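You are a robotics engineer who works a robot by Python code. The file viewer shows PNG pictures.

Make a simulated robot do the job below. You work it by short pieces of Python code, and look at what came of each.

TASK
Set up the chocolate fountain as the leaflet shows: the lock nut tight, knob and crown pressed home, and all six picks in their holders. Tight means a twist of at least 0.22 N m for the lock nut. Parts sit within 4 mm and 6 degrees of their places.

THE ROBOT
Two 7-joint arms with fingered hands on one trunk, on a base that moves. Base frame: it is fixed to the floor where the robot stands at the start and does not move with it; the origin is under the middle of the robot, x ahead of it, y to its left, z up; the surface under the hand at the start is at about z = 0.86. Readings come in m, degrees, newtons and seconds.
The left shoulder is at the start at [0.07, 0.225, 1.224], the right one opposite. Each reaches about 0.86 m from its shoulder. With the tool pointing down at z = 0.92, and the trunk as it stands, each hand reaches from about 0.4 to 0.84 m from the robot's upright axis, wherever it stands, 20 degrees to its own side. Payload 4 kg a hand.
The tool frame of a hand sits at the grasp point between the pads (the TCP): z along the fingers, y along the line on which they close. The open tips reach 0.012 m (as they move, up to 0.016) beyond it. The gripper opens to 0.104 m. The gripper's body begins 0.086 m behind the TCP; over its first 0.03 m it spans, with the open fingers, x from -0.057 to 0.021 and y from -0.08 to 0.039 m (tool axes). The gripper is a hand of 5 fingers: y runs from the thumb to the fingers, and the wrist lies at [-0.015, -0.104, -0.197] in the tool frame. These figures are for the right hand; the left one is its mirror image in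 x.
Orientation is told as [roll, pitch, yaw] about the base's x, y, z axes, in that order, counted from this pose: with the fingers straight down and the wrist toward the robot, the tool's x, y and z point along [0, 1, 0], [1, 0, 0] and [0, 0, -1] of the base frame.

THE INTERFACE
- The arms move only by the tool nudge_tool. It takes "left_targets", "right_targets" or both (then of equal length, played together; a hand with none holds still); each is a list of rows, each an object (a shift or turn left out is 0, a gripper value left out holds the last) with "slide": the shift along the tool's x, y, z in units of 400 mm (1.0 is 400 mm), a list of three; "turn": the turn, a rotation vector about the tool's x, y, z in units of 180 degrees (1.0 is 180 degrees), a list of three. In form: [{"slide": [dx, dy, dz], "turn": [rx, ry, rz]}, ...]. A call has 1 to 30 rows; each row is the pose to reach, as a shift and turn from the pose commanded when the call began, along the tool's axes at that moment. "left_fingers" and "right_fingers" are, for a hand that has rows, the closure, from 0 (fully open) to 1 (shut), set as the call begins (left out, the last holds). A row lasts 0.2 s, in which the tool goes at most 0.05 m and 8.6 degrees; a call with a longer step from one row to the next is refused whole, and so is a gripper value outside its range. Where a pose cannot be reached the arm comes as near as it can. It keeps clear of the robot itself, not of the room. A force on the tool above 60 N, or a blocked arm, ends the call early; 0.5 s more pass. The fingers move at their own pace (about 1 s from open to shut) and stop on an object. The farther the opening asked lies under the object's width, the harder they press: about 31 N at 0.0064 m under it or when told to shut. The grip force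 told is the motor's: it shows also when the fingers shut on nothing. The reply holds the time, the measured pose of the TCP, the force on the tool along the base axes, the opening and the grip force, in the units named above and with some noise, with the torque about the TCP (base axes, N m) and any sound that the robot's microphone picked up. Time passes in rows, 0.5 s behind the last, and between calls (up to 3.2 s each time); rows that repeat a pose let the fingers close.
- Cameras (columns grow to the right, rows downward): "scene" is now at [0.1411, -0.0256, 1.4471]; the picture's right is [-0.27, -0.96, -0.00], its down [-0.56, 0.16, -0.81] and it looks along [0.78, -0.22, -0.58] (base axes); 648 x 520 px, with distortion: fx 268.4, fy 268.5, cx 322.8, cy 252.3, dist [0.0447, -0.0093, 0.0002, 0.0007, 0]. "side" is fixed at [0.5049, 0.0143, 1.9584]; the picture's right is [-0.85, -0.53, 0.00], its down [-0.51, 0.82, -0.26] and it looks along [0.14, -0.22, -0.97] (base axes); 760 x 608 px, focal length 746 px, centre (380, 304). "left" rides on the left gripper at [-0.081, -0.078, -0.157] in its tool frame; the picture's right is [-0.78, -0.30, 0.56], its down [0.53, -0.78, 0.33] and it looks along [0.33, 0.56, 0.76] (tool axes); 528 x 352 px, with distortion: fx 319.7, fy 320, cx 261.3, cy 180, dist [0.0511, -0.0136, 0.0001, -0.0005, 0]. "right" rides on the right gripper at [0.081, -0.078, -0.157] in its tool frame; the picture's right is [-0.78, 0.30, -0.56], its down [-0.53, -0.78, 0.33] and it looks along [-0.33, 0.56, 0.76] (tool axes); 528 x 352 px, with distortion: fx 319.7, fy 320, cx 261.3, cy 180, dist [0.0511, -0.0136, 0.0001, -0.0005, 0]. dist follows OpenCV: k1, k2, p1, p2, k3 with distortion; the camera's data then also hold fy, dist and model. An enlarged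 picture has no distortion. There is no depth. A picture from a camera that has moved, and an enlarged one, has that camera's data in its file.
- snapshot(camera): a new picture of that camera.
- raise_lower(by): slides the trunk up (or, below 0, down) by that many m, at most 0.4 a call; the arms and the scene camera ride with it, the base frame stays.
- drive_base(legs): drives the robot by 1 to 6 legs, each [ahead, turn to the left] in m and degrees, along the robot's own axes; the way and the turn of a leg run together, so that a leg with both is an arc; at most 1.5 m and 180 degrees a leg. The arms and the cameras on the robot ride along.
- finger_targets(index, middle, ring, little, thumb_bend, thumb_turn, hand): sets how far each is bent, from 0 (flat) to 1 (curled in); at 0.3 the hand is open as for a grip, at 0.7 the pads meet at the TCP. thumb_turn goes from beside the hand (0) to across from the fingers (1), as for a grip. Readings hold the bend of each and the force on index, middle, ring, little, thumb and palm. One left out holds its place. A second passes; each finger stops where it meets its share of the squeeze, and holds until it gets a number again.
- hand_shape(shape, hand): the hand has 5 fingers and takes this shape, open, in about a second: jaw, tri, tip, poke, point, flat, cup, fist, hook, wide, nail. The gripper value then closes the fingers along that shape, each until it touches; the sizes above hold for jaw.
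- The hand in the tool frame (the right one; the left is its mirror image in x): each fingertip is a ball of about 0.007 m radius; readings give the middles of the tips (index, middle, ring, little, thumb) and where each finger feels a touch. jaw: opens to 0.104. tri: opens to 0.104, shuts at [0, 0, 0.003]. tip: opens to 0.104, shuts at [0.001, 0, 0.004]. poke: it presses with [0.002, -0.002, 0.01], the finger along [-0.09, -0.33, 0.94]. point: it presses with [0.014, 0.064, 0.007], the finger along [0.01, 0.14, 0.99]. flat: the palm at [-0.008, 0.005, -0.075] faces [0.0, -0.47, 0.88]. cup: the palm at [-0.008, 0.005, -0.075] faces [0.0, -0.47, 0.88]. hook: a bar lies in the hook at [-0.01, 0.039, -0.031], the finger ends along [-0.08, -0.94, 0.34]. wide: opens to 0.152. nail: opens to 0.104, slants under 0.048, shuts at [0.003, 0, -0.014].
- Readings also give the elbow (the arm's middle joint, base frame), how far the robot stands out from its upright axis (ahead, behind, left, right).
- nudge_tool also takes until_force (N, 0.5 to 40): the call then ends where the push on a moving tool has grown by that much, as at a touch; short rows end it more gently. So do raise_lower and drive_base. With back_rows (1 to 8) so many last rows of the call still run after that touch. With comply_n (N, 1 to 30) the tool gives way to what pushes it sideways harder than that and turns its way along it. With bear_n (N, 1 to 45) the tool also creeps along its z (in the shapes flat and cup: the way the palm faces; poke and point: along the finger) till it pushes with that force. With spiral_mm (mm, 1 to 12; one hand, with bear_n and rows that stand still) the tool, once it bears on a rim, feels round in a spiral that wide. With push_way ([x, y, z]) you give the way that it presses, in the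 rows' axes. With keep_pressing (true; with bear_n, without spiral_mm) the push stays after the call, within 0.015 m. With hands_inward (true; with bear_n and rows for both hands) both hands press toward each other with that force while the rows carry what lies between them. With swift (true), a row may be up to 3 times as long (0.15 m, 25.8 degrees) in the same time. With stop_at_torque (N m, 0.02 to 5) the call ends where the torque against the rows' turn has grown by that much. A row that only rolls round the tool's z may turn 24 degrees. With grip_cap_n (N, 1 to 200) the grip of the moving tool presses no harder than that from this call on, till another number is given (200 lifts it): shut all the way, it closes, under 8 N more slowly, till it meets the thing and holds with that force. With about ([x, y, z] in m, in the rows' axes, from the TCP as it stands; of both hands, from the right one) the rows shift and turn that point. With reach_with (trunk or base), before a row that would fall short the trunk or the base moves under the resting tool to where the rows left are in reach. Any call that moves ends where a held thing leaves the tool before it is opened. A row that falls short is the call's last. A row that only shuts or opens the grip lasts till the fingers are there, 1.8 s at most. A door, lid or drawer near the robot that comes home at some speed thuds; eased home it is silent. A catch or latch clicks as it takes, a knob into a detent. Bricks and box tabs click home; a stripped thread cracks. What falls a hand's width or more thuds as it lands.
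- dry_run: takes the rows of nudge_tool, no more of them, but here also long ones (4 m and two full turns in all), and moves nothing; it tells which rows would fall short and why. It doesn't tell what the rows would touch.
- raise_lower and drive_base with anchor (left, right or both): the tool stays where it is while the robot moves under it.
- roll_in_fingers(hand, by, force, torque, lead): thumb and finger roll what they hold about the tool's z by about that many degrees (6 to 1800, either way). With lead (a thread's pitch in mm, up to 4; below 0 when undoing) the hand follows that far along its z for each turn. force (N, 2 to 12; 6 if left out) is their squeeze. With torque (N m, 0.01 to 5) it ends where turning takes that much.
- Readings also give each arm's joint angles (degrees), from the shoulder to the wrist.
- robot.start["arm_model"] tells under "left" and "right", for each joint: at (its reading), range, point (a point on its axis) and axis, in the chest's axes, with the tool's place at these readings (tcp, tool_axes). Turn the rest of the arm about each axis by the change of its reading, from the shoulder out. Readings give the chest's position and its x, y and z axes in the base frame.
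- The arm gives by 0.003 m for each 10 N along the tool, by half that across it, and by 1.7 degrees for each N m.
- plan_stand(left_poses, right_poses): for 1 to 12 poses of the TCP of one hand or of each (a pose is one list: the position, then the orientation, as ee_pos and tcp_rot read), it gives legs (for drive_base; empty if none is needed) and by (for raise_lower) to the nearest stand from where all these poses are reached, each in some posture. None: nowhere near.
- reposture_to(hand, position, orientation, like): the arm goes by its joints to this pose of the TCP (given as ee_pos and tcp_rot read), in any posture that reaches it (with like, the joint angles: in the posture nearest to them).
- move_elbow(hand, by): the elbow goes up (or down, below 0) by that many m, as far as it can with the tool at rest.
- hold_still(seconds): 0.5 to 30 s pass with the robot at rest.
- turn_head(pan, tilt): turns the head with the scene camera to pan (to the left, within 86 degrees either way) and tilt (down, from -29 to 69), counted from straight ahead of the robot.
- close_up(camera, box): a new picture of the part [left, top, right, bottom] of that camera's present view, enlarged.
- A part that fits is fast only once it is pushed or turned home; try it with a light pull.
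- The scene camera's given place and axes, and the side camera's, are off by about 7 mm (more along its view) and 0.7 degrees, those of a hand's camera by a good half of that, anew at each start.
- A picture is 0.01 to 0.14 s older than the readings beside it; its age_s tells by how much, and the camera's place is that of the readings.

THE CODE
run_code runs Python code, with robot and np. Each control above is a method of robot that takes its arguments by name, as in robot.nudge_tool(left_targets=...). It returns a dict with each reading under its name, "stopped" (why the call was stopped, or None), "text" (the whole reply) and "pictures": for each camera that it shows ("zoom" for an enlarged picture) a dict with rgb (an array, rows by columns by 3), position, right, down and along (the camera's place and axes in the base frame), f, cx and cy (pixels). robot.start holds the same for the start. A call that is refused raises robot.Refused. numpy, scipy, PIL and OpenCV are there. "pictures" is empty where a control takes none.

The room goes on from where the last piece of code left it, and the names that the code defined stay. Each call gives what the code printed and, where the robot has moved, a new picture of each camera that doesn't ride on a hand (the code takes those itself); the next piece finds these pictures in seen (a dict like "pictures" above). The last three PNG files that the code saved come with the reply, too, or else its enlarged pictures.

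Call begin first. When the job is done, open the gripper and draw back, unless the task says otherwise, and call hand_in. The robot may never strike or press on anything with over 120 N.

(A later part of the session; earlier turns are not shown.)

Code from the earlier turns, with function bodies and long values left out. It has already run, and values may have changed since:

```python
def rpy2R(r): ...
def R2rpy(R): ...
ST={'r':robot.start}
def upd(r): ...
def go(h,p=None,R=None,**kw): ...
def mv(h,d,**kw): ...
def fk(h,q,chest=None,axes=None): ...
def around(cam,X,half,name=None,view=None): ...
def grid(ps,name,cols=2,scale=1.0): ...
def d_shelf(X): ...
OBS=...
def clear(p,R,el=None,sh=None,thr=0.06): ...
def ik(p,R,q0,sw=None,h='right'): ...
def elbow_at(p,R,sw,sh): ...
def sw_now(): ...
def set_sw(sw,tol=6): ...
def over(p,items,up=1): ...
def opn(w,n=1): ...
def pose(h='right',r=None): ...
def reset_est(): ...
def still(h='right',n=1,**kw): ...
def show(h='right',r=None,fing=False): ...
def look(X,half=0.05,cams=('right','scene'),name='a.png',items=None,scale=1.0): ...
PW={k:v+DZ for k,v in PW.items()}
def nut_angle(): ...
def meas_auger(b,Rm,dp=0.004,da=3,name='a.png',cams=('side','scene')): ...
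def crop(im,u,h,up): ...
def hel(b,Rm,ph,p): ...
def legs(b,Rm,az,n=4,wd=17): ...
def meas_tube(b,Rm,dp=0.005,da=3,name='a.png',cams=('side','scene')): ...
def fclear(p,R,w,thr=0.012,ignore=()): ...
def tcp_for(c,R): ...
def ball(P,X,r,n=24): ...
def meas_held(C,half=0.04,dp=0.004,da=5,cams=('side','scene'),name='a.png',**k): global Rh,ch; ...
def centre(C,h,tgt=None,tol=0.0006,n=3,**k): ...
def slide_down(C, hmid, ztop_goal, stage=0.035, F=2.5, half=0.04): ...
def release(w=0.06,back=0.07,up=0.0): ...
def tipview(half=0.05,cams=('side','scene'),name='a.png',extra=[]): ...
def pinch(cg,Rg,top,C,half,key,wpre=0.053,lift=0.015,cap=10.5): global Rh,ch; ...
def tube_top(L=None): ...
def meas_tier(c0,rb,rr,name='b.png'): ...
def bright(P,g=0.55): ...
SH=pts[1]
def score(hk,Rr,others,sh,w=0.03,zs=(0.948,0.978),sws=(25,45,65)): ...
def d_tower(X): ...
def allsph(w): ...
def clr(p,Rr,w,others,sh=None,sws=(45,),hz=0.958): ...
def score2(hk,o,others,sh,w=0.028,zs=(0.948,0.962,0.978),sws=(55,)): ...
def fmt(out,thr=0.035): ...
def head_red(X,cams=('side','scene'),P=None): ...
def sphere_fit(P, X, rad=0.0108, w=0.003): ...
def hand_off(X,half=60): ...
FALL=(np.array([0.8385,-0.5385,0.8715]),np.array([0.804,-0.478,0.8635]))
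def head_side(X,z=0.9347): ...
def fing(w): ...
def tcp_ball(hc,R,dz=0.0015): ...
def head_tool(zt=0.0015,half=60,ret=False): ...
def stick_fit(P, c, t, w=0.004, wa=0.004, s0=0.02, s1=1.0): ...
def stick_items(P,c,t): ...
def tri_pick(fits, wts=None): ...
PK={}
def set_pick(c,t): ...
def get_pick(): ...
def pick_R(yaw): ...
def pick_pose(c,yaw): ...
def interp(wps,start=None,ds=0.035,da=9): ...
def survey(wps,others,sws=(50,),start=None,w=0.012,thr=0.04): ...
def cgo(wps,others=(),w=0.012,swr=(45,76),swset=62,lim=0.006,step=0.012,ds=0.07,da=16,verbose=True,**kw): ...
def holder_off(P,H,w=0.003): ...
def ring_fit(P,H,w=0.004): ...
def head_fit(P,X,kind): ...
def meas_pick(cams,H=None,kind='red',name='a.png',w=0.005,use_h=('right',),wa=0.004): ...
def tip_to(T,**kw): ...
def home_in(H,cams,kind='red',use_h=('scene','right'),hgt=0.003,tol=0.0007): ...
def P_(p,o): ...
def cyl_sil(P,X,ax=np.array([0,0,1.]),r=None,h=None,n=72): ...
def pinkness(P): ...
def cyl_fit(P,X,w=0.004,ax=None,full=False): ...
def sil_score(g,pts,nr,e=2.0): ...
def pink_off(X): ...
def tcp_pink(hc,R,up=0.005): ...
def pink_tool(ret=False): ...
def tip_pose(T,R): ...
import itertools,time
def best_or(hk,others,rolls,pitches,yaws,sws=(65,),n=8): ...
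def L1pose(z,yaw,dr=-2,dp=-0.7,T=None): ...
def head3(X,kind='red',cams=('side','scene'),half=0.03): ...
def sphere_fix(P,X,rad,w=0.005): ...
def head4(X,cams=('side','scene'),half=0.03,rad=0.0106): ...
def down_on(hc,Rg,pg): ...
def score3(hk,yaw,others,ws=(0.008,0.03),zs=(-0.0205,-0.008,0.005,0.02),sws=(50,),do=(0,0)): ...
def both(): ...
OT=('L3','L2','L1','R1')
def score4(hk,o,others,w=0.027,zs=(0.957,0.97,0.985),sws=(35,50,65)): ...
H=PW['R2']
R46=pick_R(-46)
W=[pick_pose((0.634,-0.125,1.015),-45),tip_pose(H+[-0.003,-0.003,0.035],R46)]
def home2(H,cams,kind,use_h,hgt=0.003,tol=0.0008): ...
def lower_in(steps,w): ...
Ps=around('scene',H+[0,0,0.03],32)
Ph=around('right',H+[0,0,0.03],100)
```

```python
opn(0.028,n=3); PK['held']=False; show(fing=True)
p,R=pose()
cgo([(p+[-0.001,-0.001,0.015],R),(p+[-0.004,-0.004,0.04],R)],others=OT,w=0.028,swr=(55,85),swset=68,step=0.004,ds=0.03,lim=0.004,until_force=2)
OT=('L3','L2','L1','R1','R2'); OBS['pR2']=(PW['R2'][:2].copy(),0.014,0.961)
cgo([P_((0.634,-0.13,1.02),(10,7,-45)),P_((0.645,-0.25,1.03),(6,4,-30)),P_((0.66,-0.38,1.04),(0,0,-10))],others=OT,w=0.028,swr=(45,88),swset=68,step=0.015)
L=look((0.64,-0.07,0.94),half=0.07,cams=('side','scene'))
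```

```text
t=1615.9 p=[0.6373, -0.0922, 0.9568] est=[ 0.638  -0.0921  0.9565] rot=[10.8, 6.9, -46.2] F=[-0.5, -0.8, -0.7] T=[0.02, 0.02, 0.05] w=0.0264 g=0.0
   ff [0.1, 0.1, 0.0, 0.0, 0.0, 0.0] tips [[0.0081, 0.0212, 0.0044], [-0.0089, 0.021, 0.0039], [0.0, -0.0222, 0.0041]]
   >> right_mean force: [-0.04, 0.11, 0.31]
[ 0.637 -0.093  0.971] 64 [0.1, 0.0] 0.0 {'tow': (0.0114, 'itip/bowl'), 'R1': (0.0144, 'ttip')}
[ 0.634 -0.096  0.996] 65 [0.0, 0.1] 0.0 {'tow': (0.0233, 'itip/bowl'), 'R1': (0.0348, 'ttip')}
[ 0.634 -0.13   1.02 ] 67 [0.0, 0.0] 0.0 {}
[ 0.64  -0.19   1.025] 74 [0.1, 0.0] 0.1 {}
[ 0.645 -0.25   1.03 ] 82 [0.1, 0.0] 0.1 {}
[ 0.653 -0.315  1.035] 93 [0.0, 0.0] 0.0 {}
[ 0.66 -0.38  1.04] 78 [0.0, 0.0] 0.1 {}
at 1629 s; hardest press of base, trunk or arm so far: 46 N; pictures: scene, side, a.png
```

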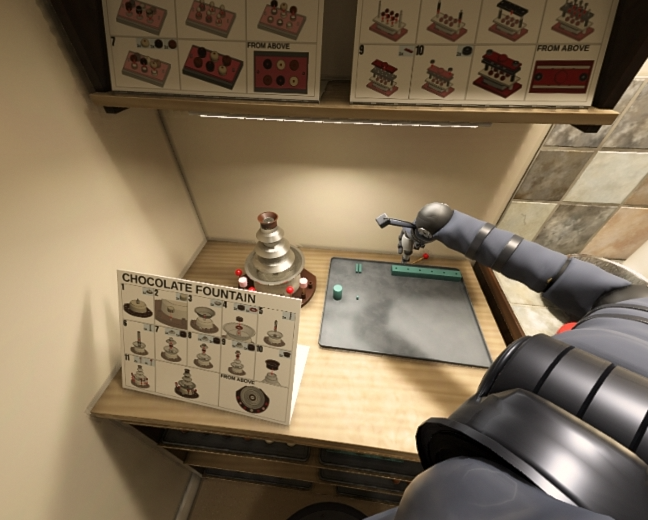

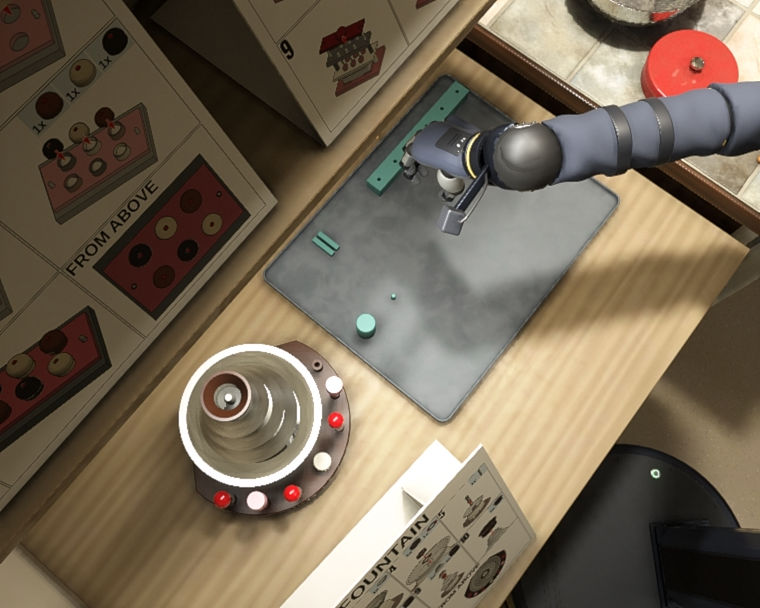

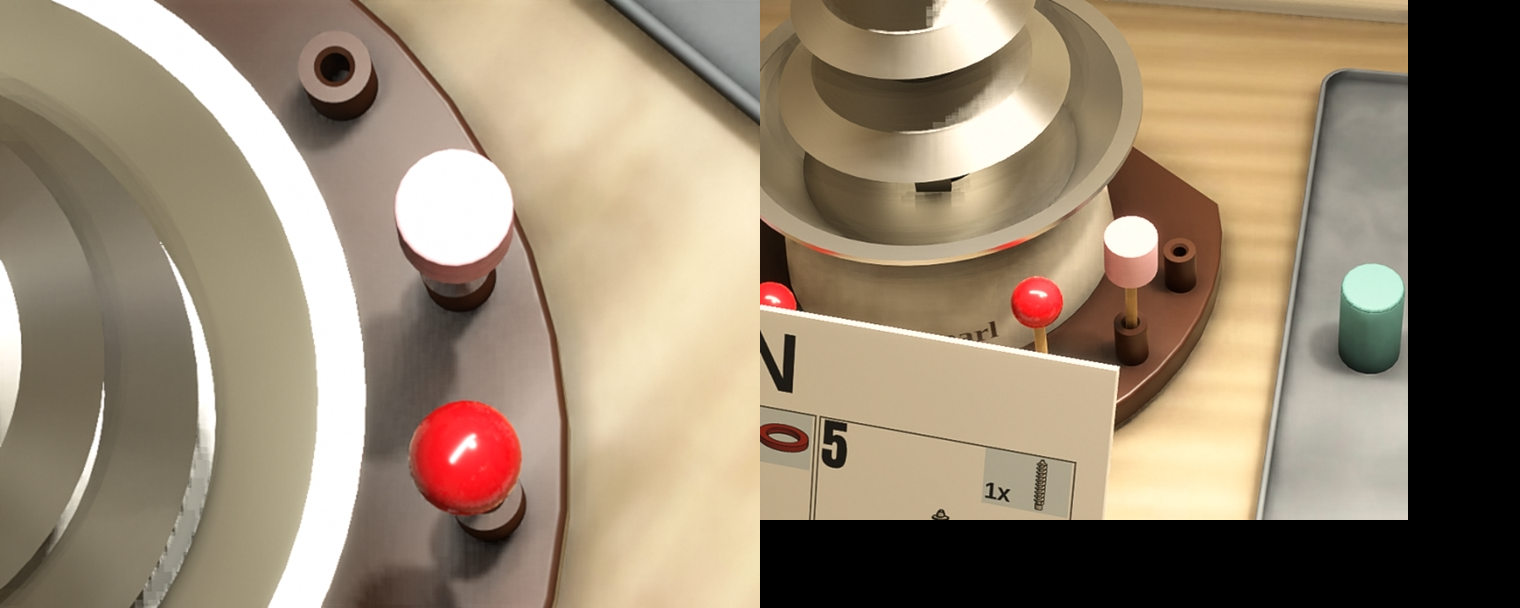

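```python
print(sw_now()); set_sw(58); print(sw_now())
r=upd(robot.hand_shape(shape='tip',hand='right')); opn(0.016,n=2); print(r['right_fingertips']); print(ST['r']['right_fingertips'],ST['r']['right_bend'])
print(FALL)
Ps=around('scene',(0.815,-0.505,0.865),28); Pd=around('side',(0.80,-0.48,0.865),45)
grid([over(Ps,[]),over(Pd,[])],'a.png',cols=2,scale=1.2)
```

```text
77.77395819551435
58.098638305017175
[[0.001, 0.0581, 0.0036], [-0.0096, -0.0028, -0.0449], [-0.0253, -0.0072, -0.0562], [-0.0379, -0.0086, -0.0625], [0.0005, -0.0593, 0.0026]]
[[0.0009, 0.0127, 0.0027], [-0.0086, -0.0037, -0.0483], [-0.0253, -0.0072, -0.0562], [-0.0356, -0.0083, -0.0621], [0.0001, -0.016, 0.0035]] [0.66, 0.93, 0.95, 0.97, 0.63, 1.0]
(array([ 0.8385, -0.5385,  0.8715]), array([ 0.804 , -0.478 ,  0.8635]))
at 1633 s; hardest press of base, trunk or arm so far: 46 N; pictures: scene, side, a.png
```

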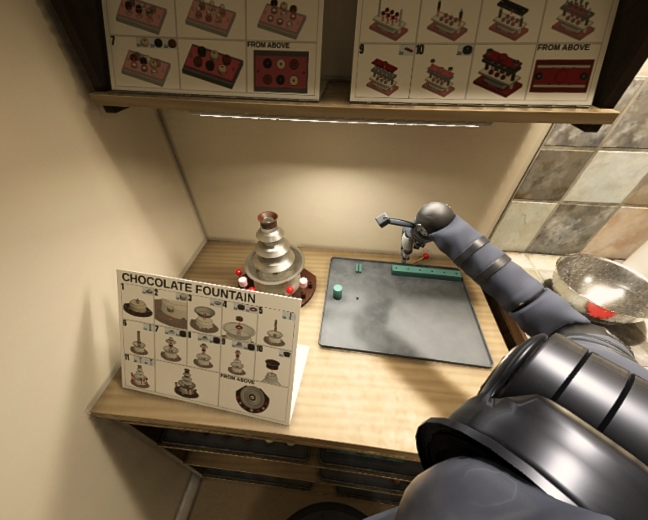

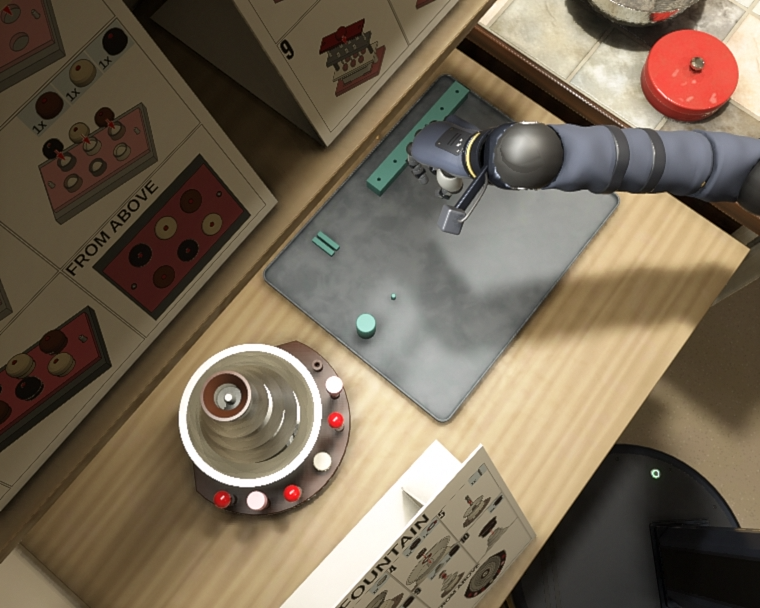

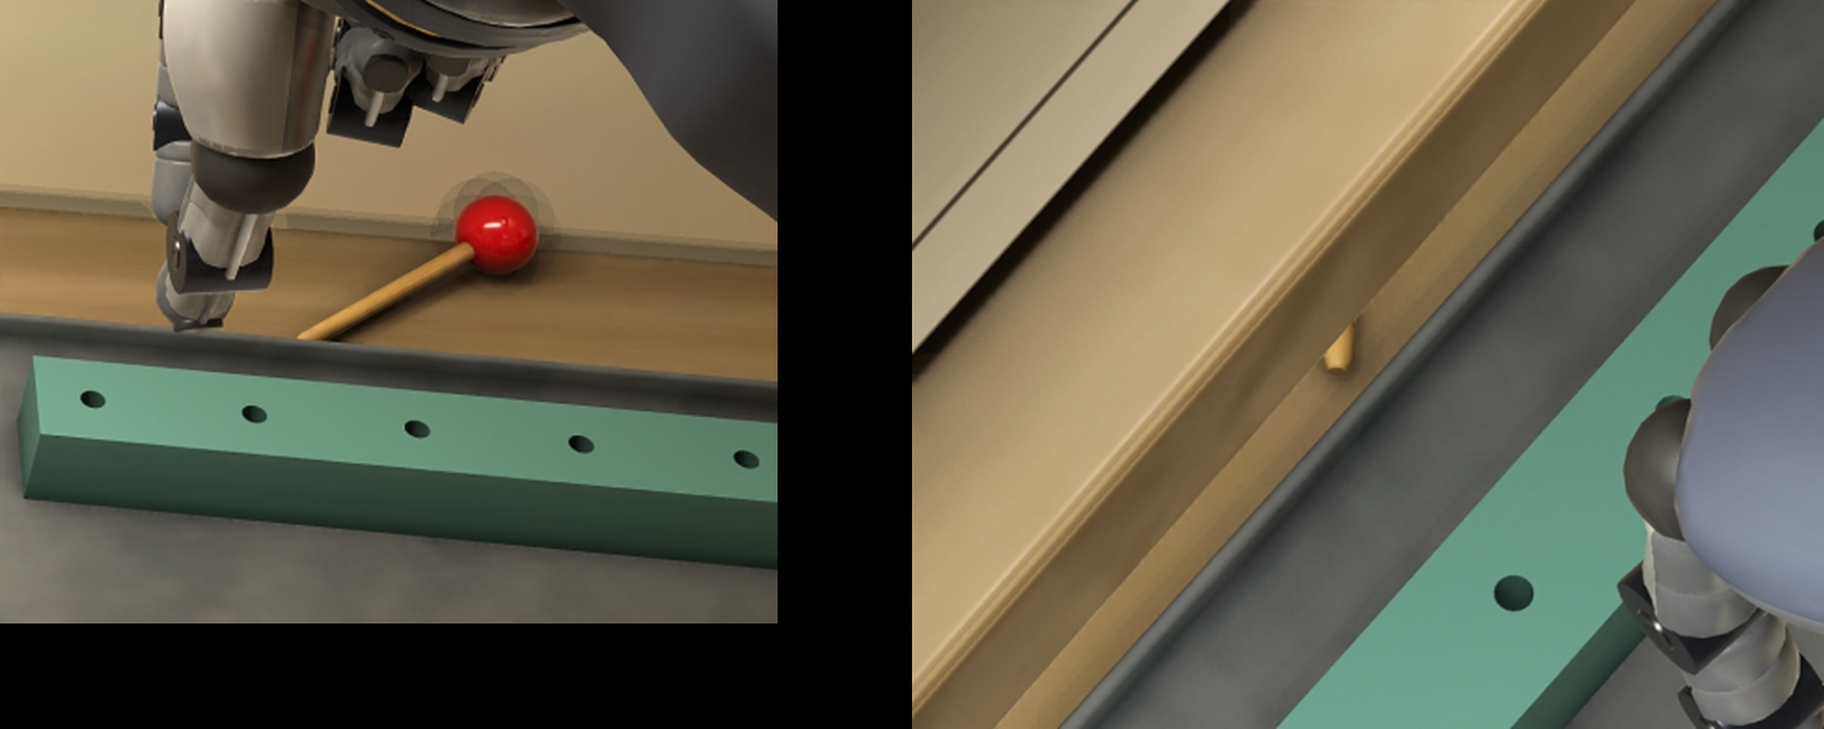

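```python
NW=np.array([0.993,-0.121,0]); NW/=np.linalg.norm(NW); TW=np.array([0.121,0.993,0]); TW/=np.linalg.norm(TW)
CZ=0.861
def d_box(X,c,ax,half):
    Q=np.abs((X-c)@np.array(ax).T)-half; return np.linalg.norm(np.maximum(Q,0),axis=1)+np.minimum(Q.max(1),0)
rk_t=(PW['r1']-PW['k2'])*[1,1,0]; rk_t/=np.linalg.norm(rk_t); rk_n=np.array([rk_t[1],-rk_t[0],0]); rk_c=(PW['r1']+PW['k2'])/2; rk_c[2]=0.8765
def back_clr(p,R,w,skip_tips=True):
    S,N,W_=allsph(w); X=p+S[:,:3]@R.T; res={}
    lipc=np.array([0.792,-0.48,0.866])
    for n,d in [('wall',-(X-np.array([0.848,-0.539,0]))@NW),('lip',d_box(X,lipc,[NW,TW,[0,0,1]],np.array([0.0025,0.3,0.006]))),('rack',d_box(X,rk_c,[rk_n,rk_t,[0,0,1]],np.array([0.0145,0.113,0.0125]))),('floor',X[:,2]-np.where((X-lipc)@NW<0,0.8645,CZ)),('shelf',d_shelf(X))]:
        d=d-S[:,3]
        if n=='floor' and skip_tips: d=np.where([k in('itip','ttip') for k in N],1,d)
        i=np.argmin(d); res[n]=(d[i],d[i],N[i])
    dd=np.linalg.norm(X[N.index('wrist')]-SH); res['reach']=(0.632-dd,0.632-dd,'')
    return res
hF,tF=FALL; dF=(tF-hF)/np.linalg.norm(tF-hF); print(np.degrees(np.arctan2(dF[1],dF[0])))
rs=[]
for s in (0.025,0.03,0.035,0.04,0.045,0.05):
  for o in itertools.product(range(-60,1,10),(-12,-6,0),(15,22,30,38)):
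    R=rpy2R(o); g=hF+dF*s; g[2]=CZ+0.008+abs(R[2,1])*0.012; p=g-R@np.array([0.0005,0,0.0035]); out=back_clr(p,R,0.012)
    rs.append((min(v[0] for k,v in out.items() if k!='reach'),s,o,out))
rs.sort(key=lambda a:-a[0])
for m,s,o,out in rs[:25]: print(round(m,4),s,o,fmt(out,0.03))
```

```text
119.69386102591014
0.0038 0.05 (-20, -12, 38) {'wall': (0.0043, 'rPIP'), 'lip': (0.0038, 'tIP'), 'rack': (0.0076, 'tmid'), 'floor': (0.0148, 'tIP'), 'reach': (-0.009, '')}
0.0037 0.05 (-30, -6, 38) {'wall': (0.0064, 'rPIP'), 'lip': (0.0037, 'ttip'), 'rack': (0.0063, 'tmid'), 'floor': (0.0112, 'tIP'), 'reach': (0.0074, '')}
0.0034 0.045 (-30, -6, 38) {'wall': (0.0034, 'rPIP'), 'lip': (0.0037, 'tIP'), 'rack': (0.0087, 'tmid'), 'floor': (0.0139, 'iDIP'), 'reach': (0.0041, '')}
0.0029 0.05 (-30, 0, 38) {'wall': (0.0029, 'rPIP'), 'lip': (0.0037, 'ttip'), 'rack': (0.0095, 'tmid'), 'floor': (0.0108, 'iDIP'), 'reach': (0.0039, '')}
0.0028 0.045 (-40, 0, 30) {'wall': (0.003, 'rPIP'), 'lip': (0.0028, 'tIP'), 'rack': (0.0062, 'tmid'), 'floor': (0.0095, 'iDIP'), 'reach': (0.0141, '')}
0.0028 0.045 (-40, 0, 38) {'wall': (0.0056, 'rPIP'), 'lip': (0.0028, 'tIP'), 'rack': (0.0068, 'tmid'), 'floor': (0.0095, 'iDIP'), 'reach': (0.0137, '')}
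0.0028 0.05 (-40, 0, 38) {'wall': (0.0086, 'rPIP'), 'lip': (0.0028, 'tIP'), 'rack': (0.0044, 'tmid'), 'floor': (0.0095, 'iDIP'), 'reach': (0.0168, '')}
0.0026 0.04 (-40, 0, 38) {'wall': (0.0026, 'rPIP'), 'lip': (0.003, 'tIP'), 'rack': (0.0086, 'tMCP'), 'floor': (0.0095, 'iDIP'), 'reach': (0.0105, '')}
0.0026 0.05 (-20, -12, 30) {'wall': (0.0042, 'rPIP'), 'lip': (0.0026, 'ttip'), 'rack': (0.0056, 'tmid'), 'floor': (0.0113, 'tIP'), 'reach': (0.0019, '')}
0.0025 0.04 (-30, -12, 38) {'wall': (0.0041, 'rPIP'), 'lip': (0.0025, 'tIP'), 'rack': (0.0057, 'tMCP'), 'floor': (0.0133, 'tIP'), 'reach': (0.0021, '')}
0.0024 0.045 (-20, -12, 15) {'wall': (0.0024, 'rPIP'), 'lip': (0.0038, 'ttip'), 'rack': (0.0059, 'tmid'), 'floor': (0.0113, 'tIP'), 'reach': (0.0114, '')}
0.0024 0.05 (-30, -6, 30) {'wall': (0.0051, 'rPIP'), 'lip': (0.0024, 'ttip'), 'rack': (0.005, 'tmid'), 'floor': (0.0112, 'tIP'), 'reach': (0.013, '')}
0.0024 0.04 (-30, -12, 30) {'wall': (0.0032, 'rPIP'), 'lip': (0.0024, 'tIP'), 'rack': (0.0056, 'tMCP'), 'floor': (0.0133, 'tIP'), 'reach': (0.0099, '')}
0.0023 0.04 (-30, -12, 15) {'wall': (0.0028, 'rPIP'), 'lip': (0.0023, 'tIP'), 'rack': (0.0056, 'tmid'), 'floor': (0.0133, 'tIP'), 'reach': (0.0152, '')}
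0.0023 0.04 (-30, -12, 22) {'wall': (0.0028, 'rPIP'), 'lip': (0.0023, 'tIP'), 'rack': (0.0056, 'tMCP'), 'floor': (0.0133, 'tIP'), 'reach': (0.0143, '')}
0.0023 0.045 (-30, -12, 15) {'wall': (0.0057, 'rPIP'), 'lip': (0.0023, 'tIP'), 'rack': (0.003, 'tmid'), 'floor': (0.0098, 'tIP'), 'reach': (0.0182, '')}
0.0023 0.045 (-30, -12, 22) {'wall': (0.0058, 'rPIP'), 'lip': (0.0023, 'tIP'), 'rack': (0.0032, 'tmid'), 'floor': (0.0098, 'tIP'), 'reach': (0.0174, '')}
0.0023 0.045 (-30, -12, 30) {'wall': (0.0062, 'rPIP'), 'lip': (0.0023, 'tIP'), 'rack': (0.0041, 'tmid'), 'floor': (0.0098, 'tIP'), 'reach': (0.0131, '')}
0.0023 0.045 (-30, -12, 38) {'wall': (0.0071, 'rPIP'), 'lip': (0.0023, 'tIP'), 'rack': (0.0056, 'tMCP'), 'floor': (0.0133, 'tIP'), 'reach': (0.0054, '')}
0.0023 0.05 (-30, -12, 38) {'wall': (0.01, 'rPIP'), 'lip': (0.0023, 'tIP'), 'rack': (0.0031, 'tmid'), 'floor': (0.0098, 'tIP'), 'reach': (0.0088, '')}
0.0023 0.05 (-40, 0, 30) {'wall': (0.0059, 'rPIP'), 'lip': (0.0023, 'ttip'), 'rack': (0.0038, 'tmid'), 'floor': (0.0095, 'iDIP'), 'reach': (0.0171, '')}
0.0023 0.035 (-40, -6, 38) {'wall': (0.0032, 'rPIP'), 'lip': (0.0023, 'tIP'), 'rack': (0.0048, 'tMCP'), 'floor': (0.0126, 'iDIP'), 'reach': (0.0098, '')}
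0.0021 0.03 (-50, 0, 38) {'wall': (0.0024, 'rPIP'), 'lip': (0.0021, 'tIP'), 'rack': (0.0023, 'tMCP'), 'floor': (0.0078, 'iDIP'), 'reach': (0.011, '')}
0.0021 0.045 (-30, -6, 30) {'wall': (0.0021, 'rPIP'), 'lip': (0.0037, 'tIP'), 'rack': (0.0074, 'tmid'), 'floor': (0.0139, 'iDIP'), 'reach': (0.0098, '')}
0.0017 0.04 (-40, -6, 38) {'wall': (0.0062, 'rPIP'), 'lip': (0.0017, 'tIP'), 'rack': (0.0048, 'tMCP'), 'floor': (0.0126, 'iDIP'), 'reach': (0.013, '')}
at 1633 s; hardest press of base, trunk or arm so far: 46 N; pictures: none, as the robot has not moved
```

```python
rs=[]
for s in (0.035,0.04,0.045,0.05,0.055):
  for o in itertools.product(range(-40,-9,5),(-15,-10,-5,0),(30,36,42,48)):
    R=rpy2R(o); g=hF+dF*s; g[2]=CZ+0.0078+abs(R[2,1])*0.010; p=g-R@np.array([0.0005,0,0.0035]); out=back_clr(p,R,0.012)
    rs.append((min(v[0]*(1.8 if k=='lip' else 1) for k,v in out.items() if k!='reach'),s,o,out))
rs.sort(key=lambda a:-a[0])
for m,s,o,out in rs[:25]: print(round(m,4),s,o,fmt(out,0.03))
```

```text
0.0067 0.05 (-35, 0, 42) {'wall': (0.007, 'rPIP'), 'lip': (0.0037, 'tIP'), 'rack': (0.0075, 'tmid'), 'floor': (0.01, 'iDIP'), 'reach': (0.0089, '')}
0.0067 0.05 (-35, 0, 48) {'wall': (0.0092, 'lPIP'), 'lip': (0.0037, 'tIP'), 'rack': (0.0087, 'tmid'), 'floor': (0.01, 'iDIP'), 'reach': (0.0044, '')}
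0.0064 0.05 (-30, -5, 42) {'wall': (0.0067, 'rPIP'), 'lip': (0.0035, 'tIP'), 'rack': (0.0074, 'tmid'), 'floor': (0.013, 'iDIP'), 'reach': (0.0031, '')}
0.0064 0.05 (-30, -5, 48) {'wall': (0.0078, 'lPIP'), 'lip': (0.0035, 'tIP'), 'rack': (0.0091, 'tmid'), 'floor': (0.013, 'iDIP'), 'reach': (-0.0038, '')}
0.0062 0.045 (-35, 0, 48) {'wall': (0.0062, 'lPIP'), 'lip': (0.0038, 'tIP'), 'rack': (0.0113, 'tmid'), 'floor': (0.01, 'iDIP'), 'reach': (0.0011, '')}
0.0056 0.04 (-40, 0, 48) {'wall': (0.0065, 'rPIP'), 'lip': (0.0031, 'tIP'), 'rack': (0.0086, 'tMCP'), 'floor': (0.0093, 'iDIP'), 'reach': (0.0049, '')}
0.0056 0.04 (-35, -5, 48) {'wall': (0.0056, 'rPIP'), 'lip': (0.0032, 'tIP'), 'rack': (0.0083, 'tMCP'), 'floor': (0.0124, 'iDIP'), 'reach': (-0.0021, '')}
0.0056 0.05 (-25, -10, 36) {'wall': (0.0057, 'rPIP'), 'lip': (0.0031, 'tIP'), 'rack': (0.0056, 'tmid'), 'floor': (0.0106, 'tIP'), 'reach': (0.0025, '')}
0.0056 0.05 (-25, -10, 42) {'wall': (0.0064, 'rPIP'), 'lip': (0.0031, 'tIP'), 'rack': (0.0073, 'tmid'), 'floor': (0.0141, 'tIP'), 'reach': (-0.0052, '')}
0.0056 0.05 (-25, -10, 48) {'wall': (0.0064, 'lPIP'), 'lip': (0.0031, 'tIP'), 'rack': (0.0088, 'tMCP'), 'floor': (0.0141, 'tIP'), 'reach': (-0.0144, '')}
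0.0054 0.05 (-30, -5, 36) {'wall': (0.0054, 'rPIP'), 'lip': (0.0033, 'ttip'), 'rack': (0.0062, 'tmid'), 'floor': (0.011, 'tIP'), 'reach': (0.0084, '')}
0.0052 0.035 (-40, -5, 48) {'wall': (0.0059, 'rPIP'), 'lip': (0.0029, 'tIP'), 'rack': (0.0057, 'tMCP'), 'floor': (0.0117, 'iDIP'), 'reach': (0.0014, '')}
0.0051 0.05 (-35, 0, 36) {'wall': (0.0051, 'rPIP'), 'lip': (0.0033, 'ttip'), 'rack': (0.0066, 'tmid'), 'floor': (0.01, 'iDIP'), 'reach': (0.0118, '')}
0.0051 0.035 (-35, -10, 48) {'wall': (0.0051, 'rPIP'), 'lip': (0.003, 'tIP'), 'rack': (0.0051, 'tMCP'), 'floor': (0.0123, 'tIP'), 'reach': (-0.0067, '')}
0.0048 0.045 (-30, -5, 48) {'wall': (0.0048, 'lPIP'), 'lip': (0.0037, 'tIP'), 'rack': (0.0107, 'tMCP'), 'floor': (0.013, 'iDIP'), 'reach': (-0.0072, '')}
0.0048 0.055 (-20, -10, 48) {'wall': (0.0049, 'lPIP'), 'lip': (0.0027, 'ttip'), 'rack': (0.0093, 'tmid'), 'floor': (0.0148, 'tIP'), 'reach': (-0.0221, '')}
0.0048 0.045 (-40, 0, 48) {'wall': (0.0095, 'rPIP'), 'lip': (0.0027, 'tIP'), 'rack': (0.0083, 'tMCP'), 'floor': (0.0093, 'iDIP'), 'reach': (0.0082, '')}
0.0048 0.045 (-40, 0, 36) {'wall': (0.0049, 'rPIP'), 'lip': (0.0026, 'tIP'), 'rack': (0.0065, 'tmid'), 'floor': (0.0093, 'iDIP'), 'reach': (0.014, '')}
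0.0048 0.045 (-40, 0, 42) {'wall': (0.0071, 'rPIP'), 'lip': (0.0026, 'tIP'), 'rack': (0.0073, 'tmid'), 'floor': (0.0093, 'iDIP'), 'reach': (0.012, '')}
0.0048 0.05 (-40, 0, 42) {'wall': (0.01, 'rPIP'), 'lip': (0.0026, 'tIP'), 'rack': (0.0048, 'tmid'), 'floor': (0.0093, 'iDIP'), 'reach': (0.0152, '')}
0.0048 0.05 (-40, 0, 48) {'wall': (0.0124, 'rPIP'), 'lip': (0.0026, 'tIP'), 'rack': (0.0059, 'tmid'), 'floor': (0.0093, 'iDIP'), 'reach': (0.0115, '')}
0.0047 0.04 (-30, -10, 48) {'wall': (0.0047, 'rPIP'), 'lip': (0.003, 'tIP'), 'rack': (0.0074, 'tMCP'), 'floor': (0.0133, 'tIP'), 'reach': (-0.0116, '')}
0.0047 0.055 (-25, -10, 48) {'wall': (0.0094, 'lPIP'), 'lip': (0.0026, 'ttip'), 'rack': (0.0067, 'tmid'), 'floor': (0.0106, 'tIP'), 'reach': (-0.0109, '')}
0.0047 0.045 (-35, -5, 48) {'wall': (0.0085, 'rPIP'), 'lip': (0.0026, 'tIP'), 'rack': (0.0078, 'tMCP'), 'floor': (0.0124, 'iDIP'), 'reach': (0.0013, '')}
0.0046 0.045 (-35, -5, 36) {'wall': (0.0052, 'rPIP'), 'lip': (0.0026, 'tIP'), 'rack': (0.0063, 'tmid'), 'floor': (0.0124, 'iDIP'), 'reach': (0.0117, '')}
at 1633 s; hardest press of base, trunk or arm so far: 46 N; pictures: none, as the robot has not moved
```

```python
Rf=rpy2R((-37,0,43)); g=hF+dF*0.045; g[2]=CZ+0.008; pf=g-Rf@np.array([0.0005,0,0.0035])
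W=[P_((0.70,-0.43,1.01),(-15,0,15)),P_((0.76,-0.47,0.96),(-32,0,38)),(pf-NW*0.012+[0,0,0.04],Rf)]
q=ST['r']['right_joint angles']
for p_,R_ in interp(W+[(pf,Rf)]):
    q,e=ik(p_,R_,q,sw=50); print(p_.round(3),q.round(0),fmt(back_clr(p_,R_,0.014),0.03),clear(p_,R_,elbow_at(p_,R_,35,SH)[0],SH,0.03))
```

```text
[ 0.67  -0.393  1.032] [ -5.  50.  22. 102.  28. -79.  31.] {} {}
[ 0.68  -0.405  1.025] [ -5.  50.  22.  99.  29. -76.  22.] {} {}
[ 0.69  -0.418  1.017] [ -5.  50.  22.  96.  30. -73.  13.] {} {}
[ 0.7  -0.43  1.01] [ -4.  50.  22.  93.  32. -69.   3.] {} {}
[ 0.715 -0.44   0.998] [ -3.  49.  22.  89.  31. -64.  -5.] {} {}
[ 0.73  -0.45   0.985] [ -2.  49.  21.  85.  32. -58. -14.] {} {}
[ 0.745 -0.46   0.972] [ -1.  48.  20.  80.  34. -52. -24.] {} {}
[ 0.76 -0.47  0.96] [  0.  48.  19.  75.  36. -47. -35.] {} {}
[ 0.782 -0.483  0.936] [  5.  48.  15.  64.  41. -39. -44.] {} {}
[ 0.803 -0.497  0.912] [ 12.  48.  10.  52.  49. -31. -58.] {'wall': (0.0176, 'rPIP'), 'lip': (0.0298, 'ttip')} {}
[ 0.809 -0.498  0.892] [ 16.  48.   6.  44.  53. -28. -64.] {'wall': (0.0116, 'rPIP'), 'lip': (0.0118, 'ttip'), 'rack': (0.0192, 'tIP'), 'floor': (0.0299, 'iDIP'), 'reach': (0.0228, '')} {}
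[ 0.815 -0.498  0.872] [ 22.  47.   2.  35.  62. -24. -73.] {'wall': (0.0056, 'rPIP'), 'lip': (0.0035, 'tIP'), 'rack': (0.0089, 'tmid'), 'floor': (0.0099, 'iDIP'), 'reach': (0.0079, '')} {'counter': (0.025, 'thumbmid')}
at 1633 s; hardest press of base, trunk or arm so far: 46 N; pictures: none, as the robot has not moved
```

```python
r=upd(robot.raise_lower(by=-0.04,until_force=5)); reset_est(); show(); print(r['chest position'],r['left_ee_pos'],r['left_wrist_force'])
SH0=SH.copy(); SH=fk('right',r['right_joint angles'])[2][1].copy(); print(SH0,SH)
opn(0.012); 
for p_,R_ in interp(W,ds=0.05,da=14):
    r=go('right',p_,R_,step=0.012,astep=3,quiet=True,until_force=(3 if p_[2]<0.95 else 10)); print(pose()[0].round(3),round(sw_now()),r['stopped'])
    if r['stopped']: break
show(fing=True)
L=look(g,half=0.055,cams=('right','scene'),name=None); grid([over(P,stick_items(P,hF,tF)) for P in L.values()],'a.png',cols=2,scale=1.2)
```

```text
t=1636.1 p=[0.661, -0.3813, 1.0002] est=[ 0.661  -0.3813  1.0002] rot=[0.1, 0.2, -9.9] F=[-0.1, 1.3, 0.4] T=[0.03, -0.01, -0.01] w=0.0184 g=0.0
[-0.0315, -0.1698, 1.3061] [-0.0255, 0.1642, 0.7664] [0.1, -0.5, -0.3]
[ 0.1534 -0.3154  1.3472] [ 0.1544 -0.3143  1.3062]
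[ 0.674 -0.397  1.003] 62 None
[ 0.687 -0.414  1.007] 65 None
[ 0.7  -0.43  1.01] 68 None
[ 0.72  -0.443  0.994] 71 None
[ 0.74  -0.457  0.977] 75 None
[ 0.76 -0.47  0.96] 78 None
[ 0.782 -0.483  0.936] 77 None
[ 0.803 -0.497  0.912] 75 None
t=1650.0 p=[0.8032, -0.4979, 0.912] est=[ 0.8033 -0.4971  0.9121] rot=[-37.2, -0.1, 42.8] F=[-0.3, 0.0, 0.4] T=[0.01, 0.0, 0.0] w=0.0103 g=0.1
   ff [0.0, 0.0, 0.0, 0.0, 0.0, 0.1] tips [[0.0008, 0.0131, 0.0039], [-0.0091, -0.0041, -0.0468], [-0.0006, -0.0142, 0.0033]]
at 1650 s; hardest press of base, trunk or arm so far: 46 N; pictures: scene, side, a.png
```

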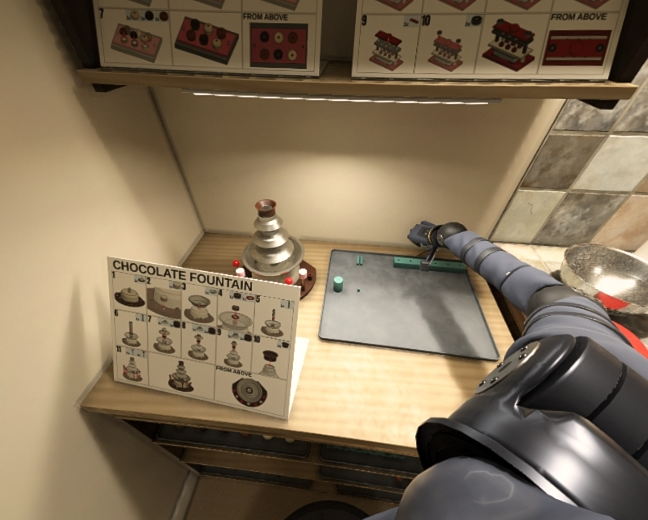

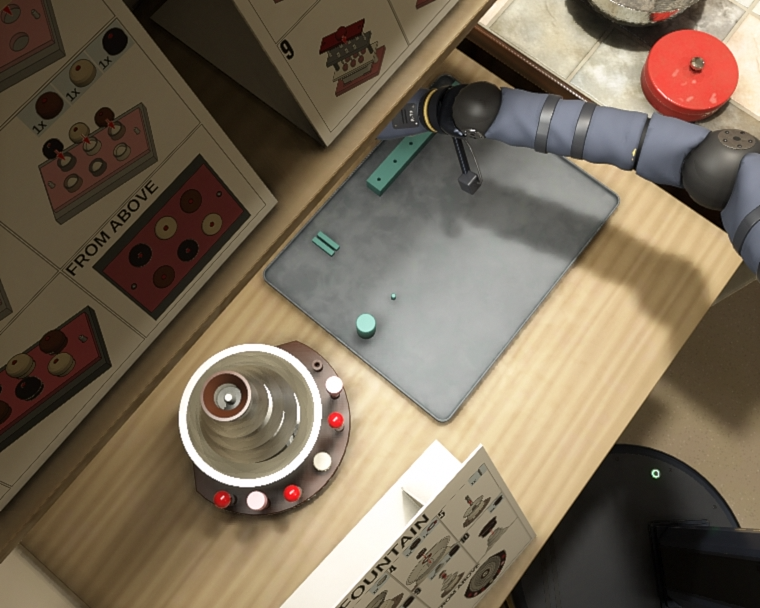

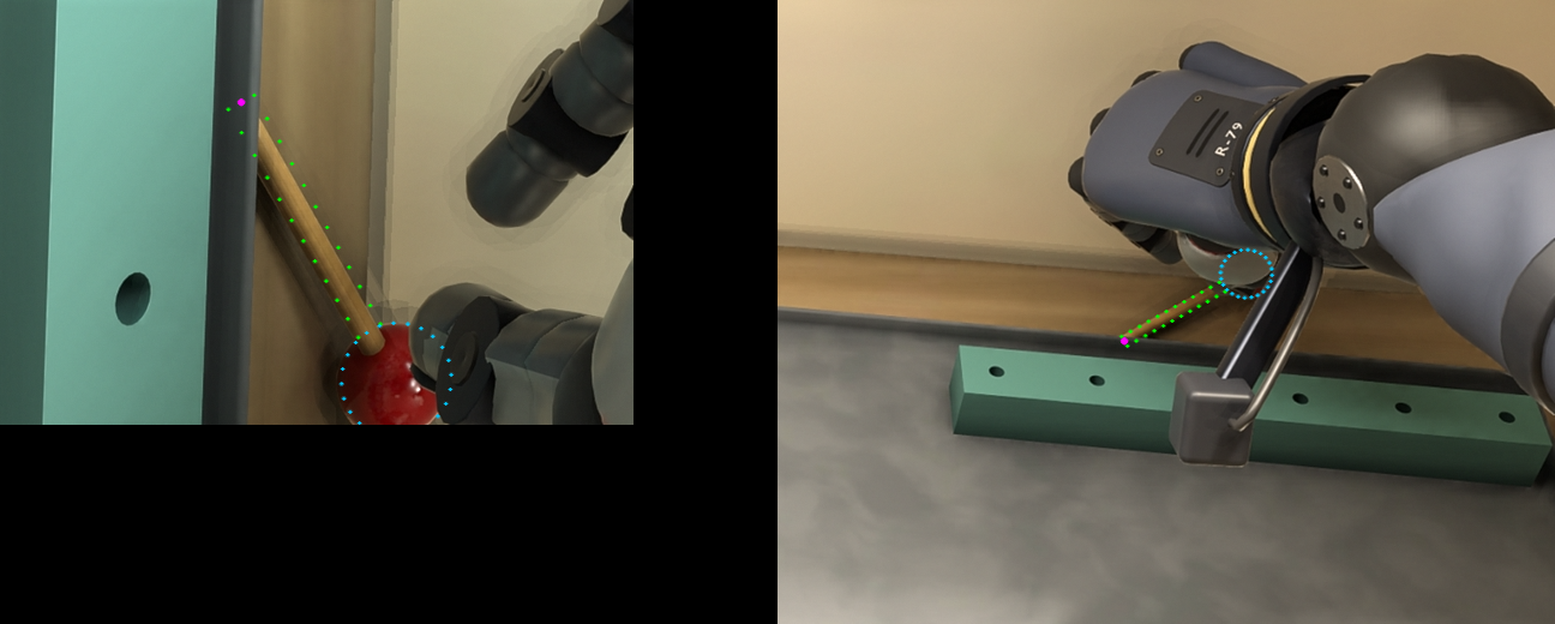

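```python
r=go('right',pf-NW*0.002+[0,0,0.022],Rf,step=0.004,quiet=True,until_force=2); print(r['stopped'])
r=go('right',pf+[0,0,0.010],Rf,step=0.003,quiet=True,until_force=2); r=still(n=3); show(fing=True); print(fmt(back_clr(*pose(),0.013),0.03))
p,R=pose(); T=np.array(r['right_fingertips'])
L=look(g,half=0.04,cams=('right','scene'),name=None); grid([over(P,stick_items(P,hF,tF)+[ball(P,p+R@T[0],0.007),ball(P,p+R@T[4],0.007)]) for P in L.values()],'a.png',cols=2,scale=1.2)
```

```text
None
t=1654.2 p=[0.8151, -0.4992, 0.882] est=[ 0.8152 -0.4985  0.8821] rot=[-37.1, -0.1, 43.3] F=[-0.1, 0.7, 0.2] T=[-0.01, 0.02, 0.0] w=0.0103 g=0.0
   ff [0.1, 0.1, 0.0, 0.1, 0.0, 0.0] tips [[0.0008, 0.0131, 0.0039], [-0.0091, -0.0041, -0.0468], [-0.0006, -0.0142, 0.0033]]
   >> right_mean force: [-0.14, -0.1, 0.0]
{'wall': (0.0056, 'rPIP'), 'lip': (0.009, 'ttip'), 'rack': (0.0158, 'tmid'), 'floor': (0.0199, 'iDIP')}
at 1654 s; hardest press of base, trunk or arm so far: 46 N; pictures: scene, side, a.png
```

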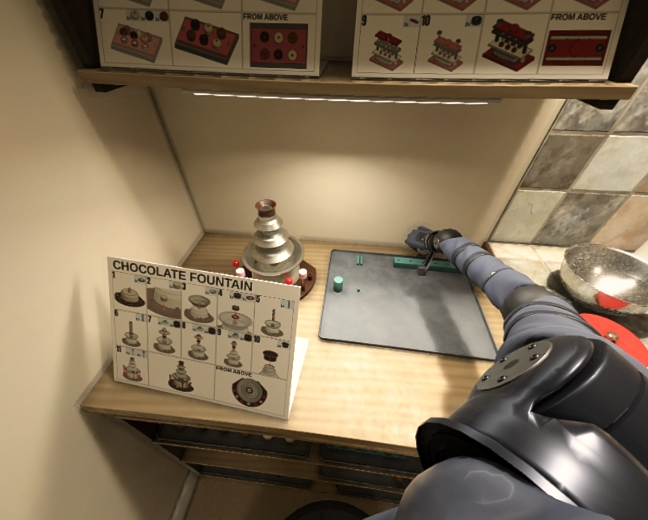

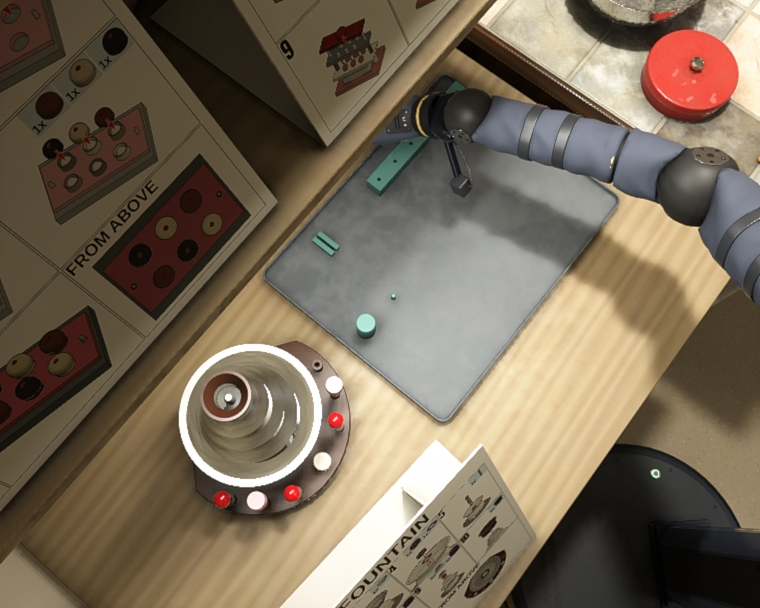

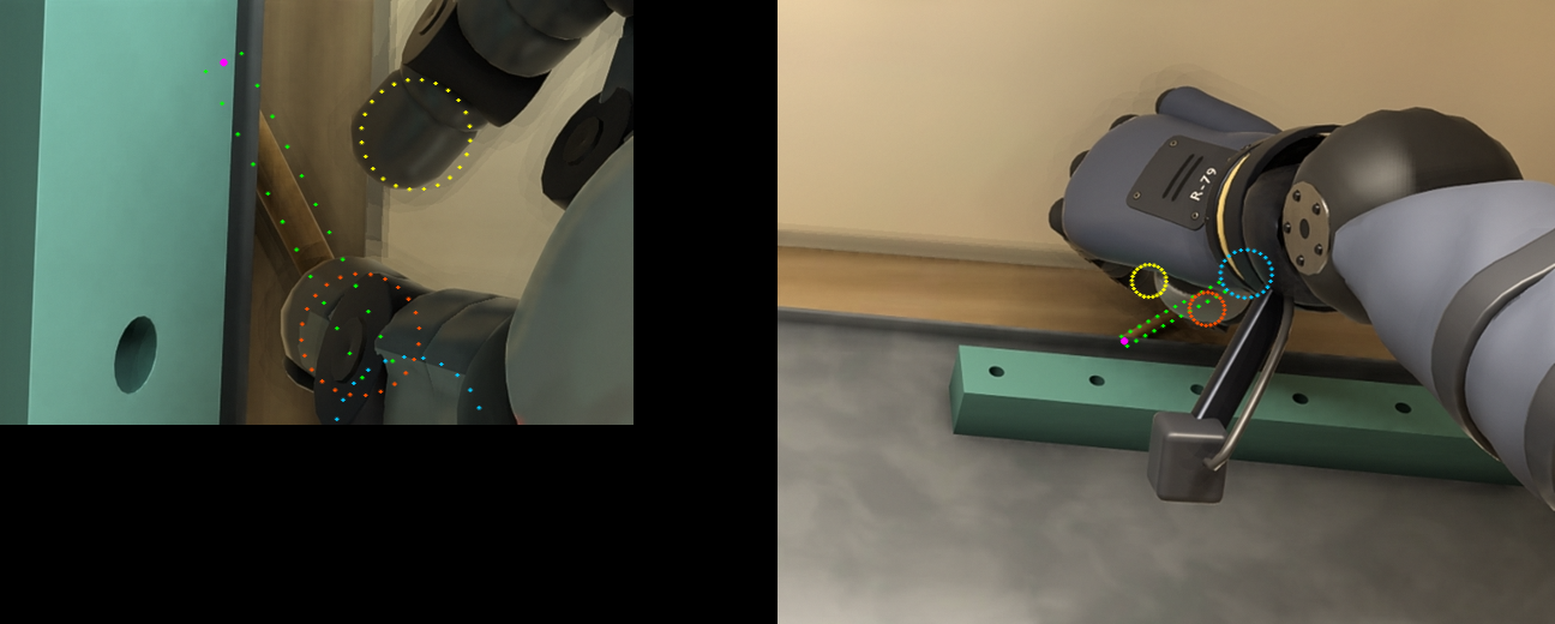

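```python
for dz in (0.004,0.002,0.002,0.0015,0.001,0.001,0.001,0.001):
    r=mv('right',[0,0,-dz],step=0.001,quiet=True,until_force=2); st=r['stopped']; r=still(n=3)
    print(pose()[0].round(4),r['right_mean force'],r['right_finger forces'],r.get('right_touch'))
    if st or np.linalg.norm(r['right_mean force'])>0.7 or max(r['right_finger forces'])>0.4: break
p,R=pose(); T=np.array(r['right_fingertips'])
L=look(g,half=0.04,cams=('right','scene'),name=None); grid([over(P,stick_items(P,hF,tF)) for P in L.values()],'a.png',cols=2,scale=1.2)
```

```text
[ 0.8151 -0.4984  0.8782] [0.01, 0.2, 0.14] [0.0, 0.0, 0.0, 0.1, 0.1, 0.1] None
[ 0.8151 -0.4983  0.8762] [-0.08, -0.1, 0.2] [0.1, 0.0, 0.1, 0.0, 0.0, 0.0] None
[ 0.8151 -0.4983  0.8742] [0.07, 0.33, -0.13] [0.1, 0.1, 0.0, 0.0, 0.0, 0.1] None
[ 0.8152 -0.4983  0.8729] [0.23, 0.01, 0.26] [0.1, 0.1, 0.0, 0.0, 0.6, 0.1] [None, None, None, None, [0.0069, -0.0224, -0.006]]
at 1661 s; hardest press of base, trunk or arm so far: 46 N; pictures: scene, side, a.png
```

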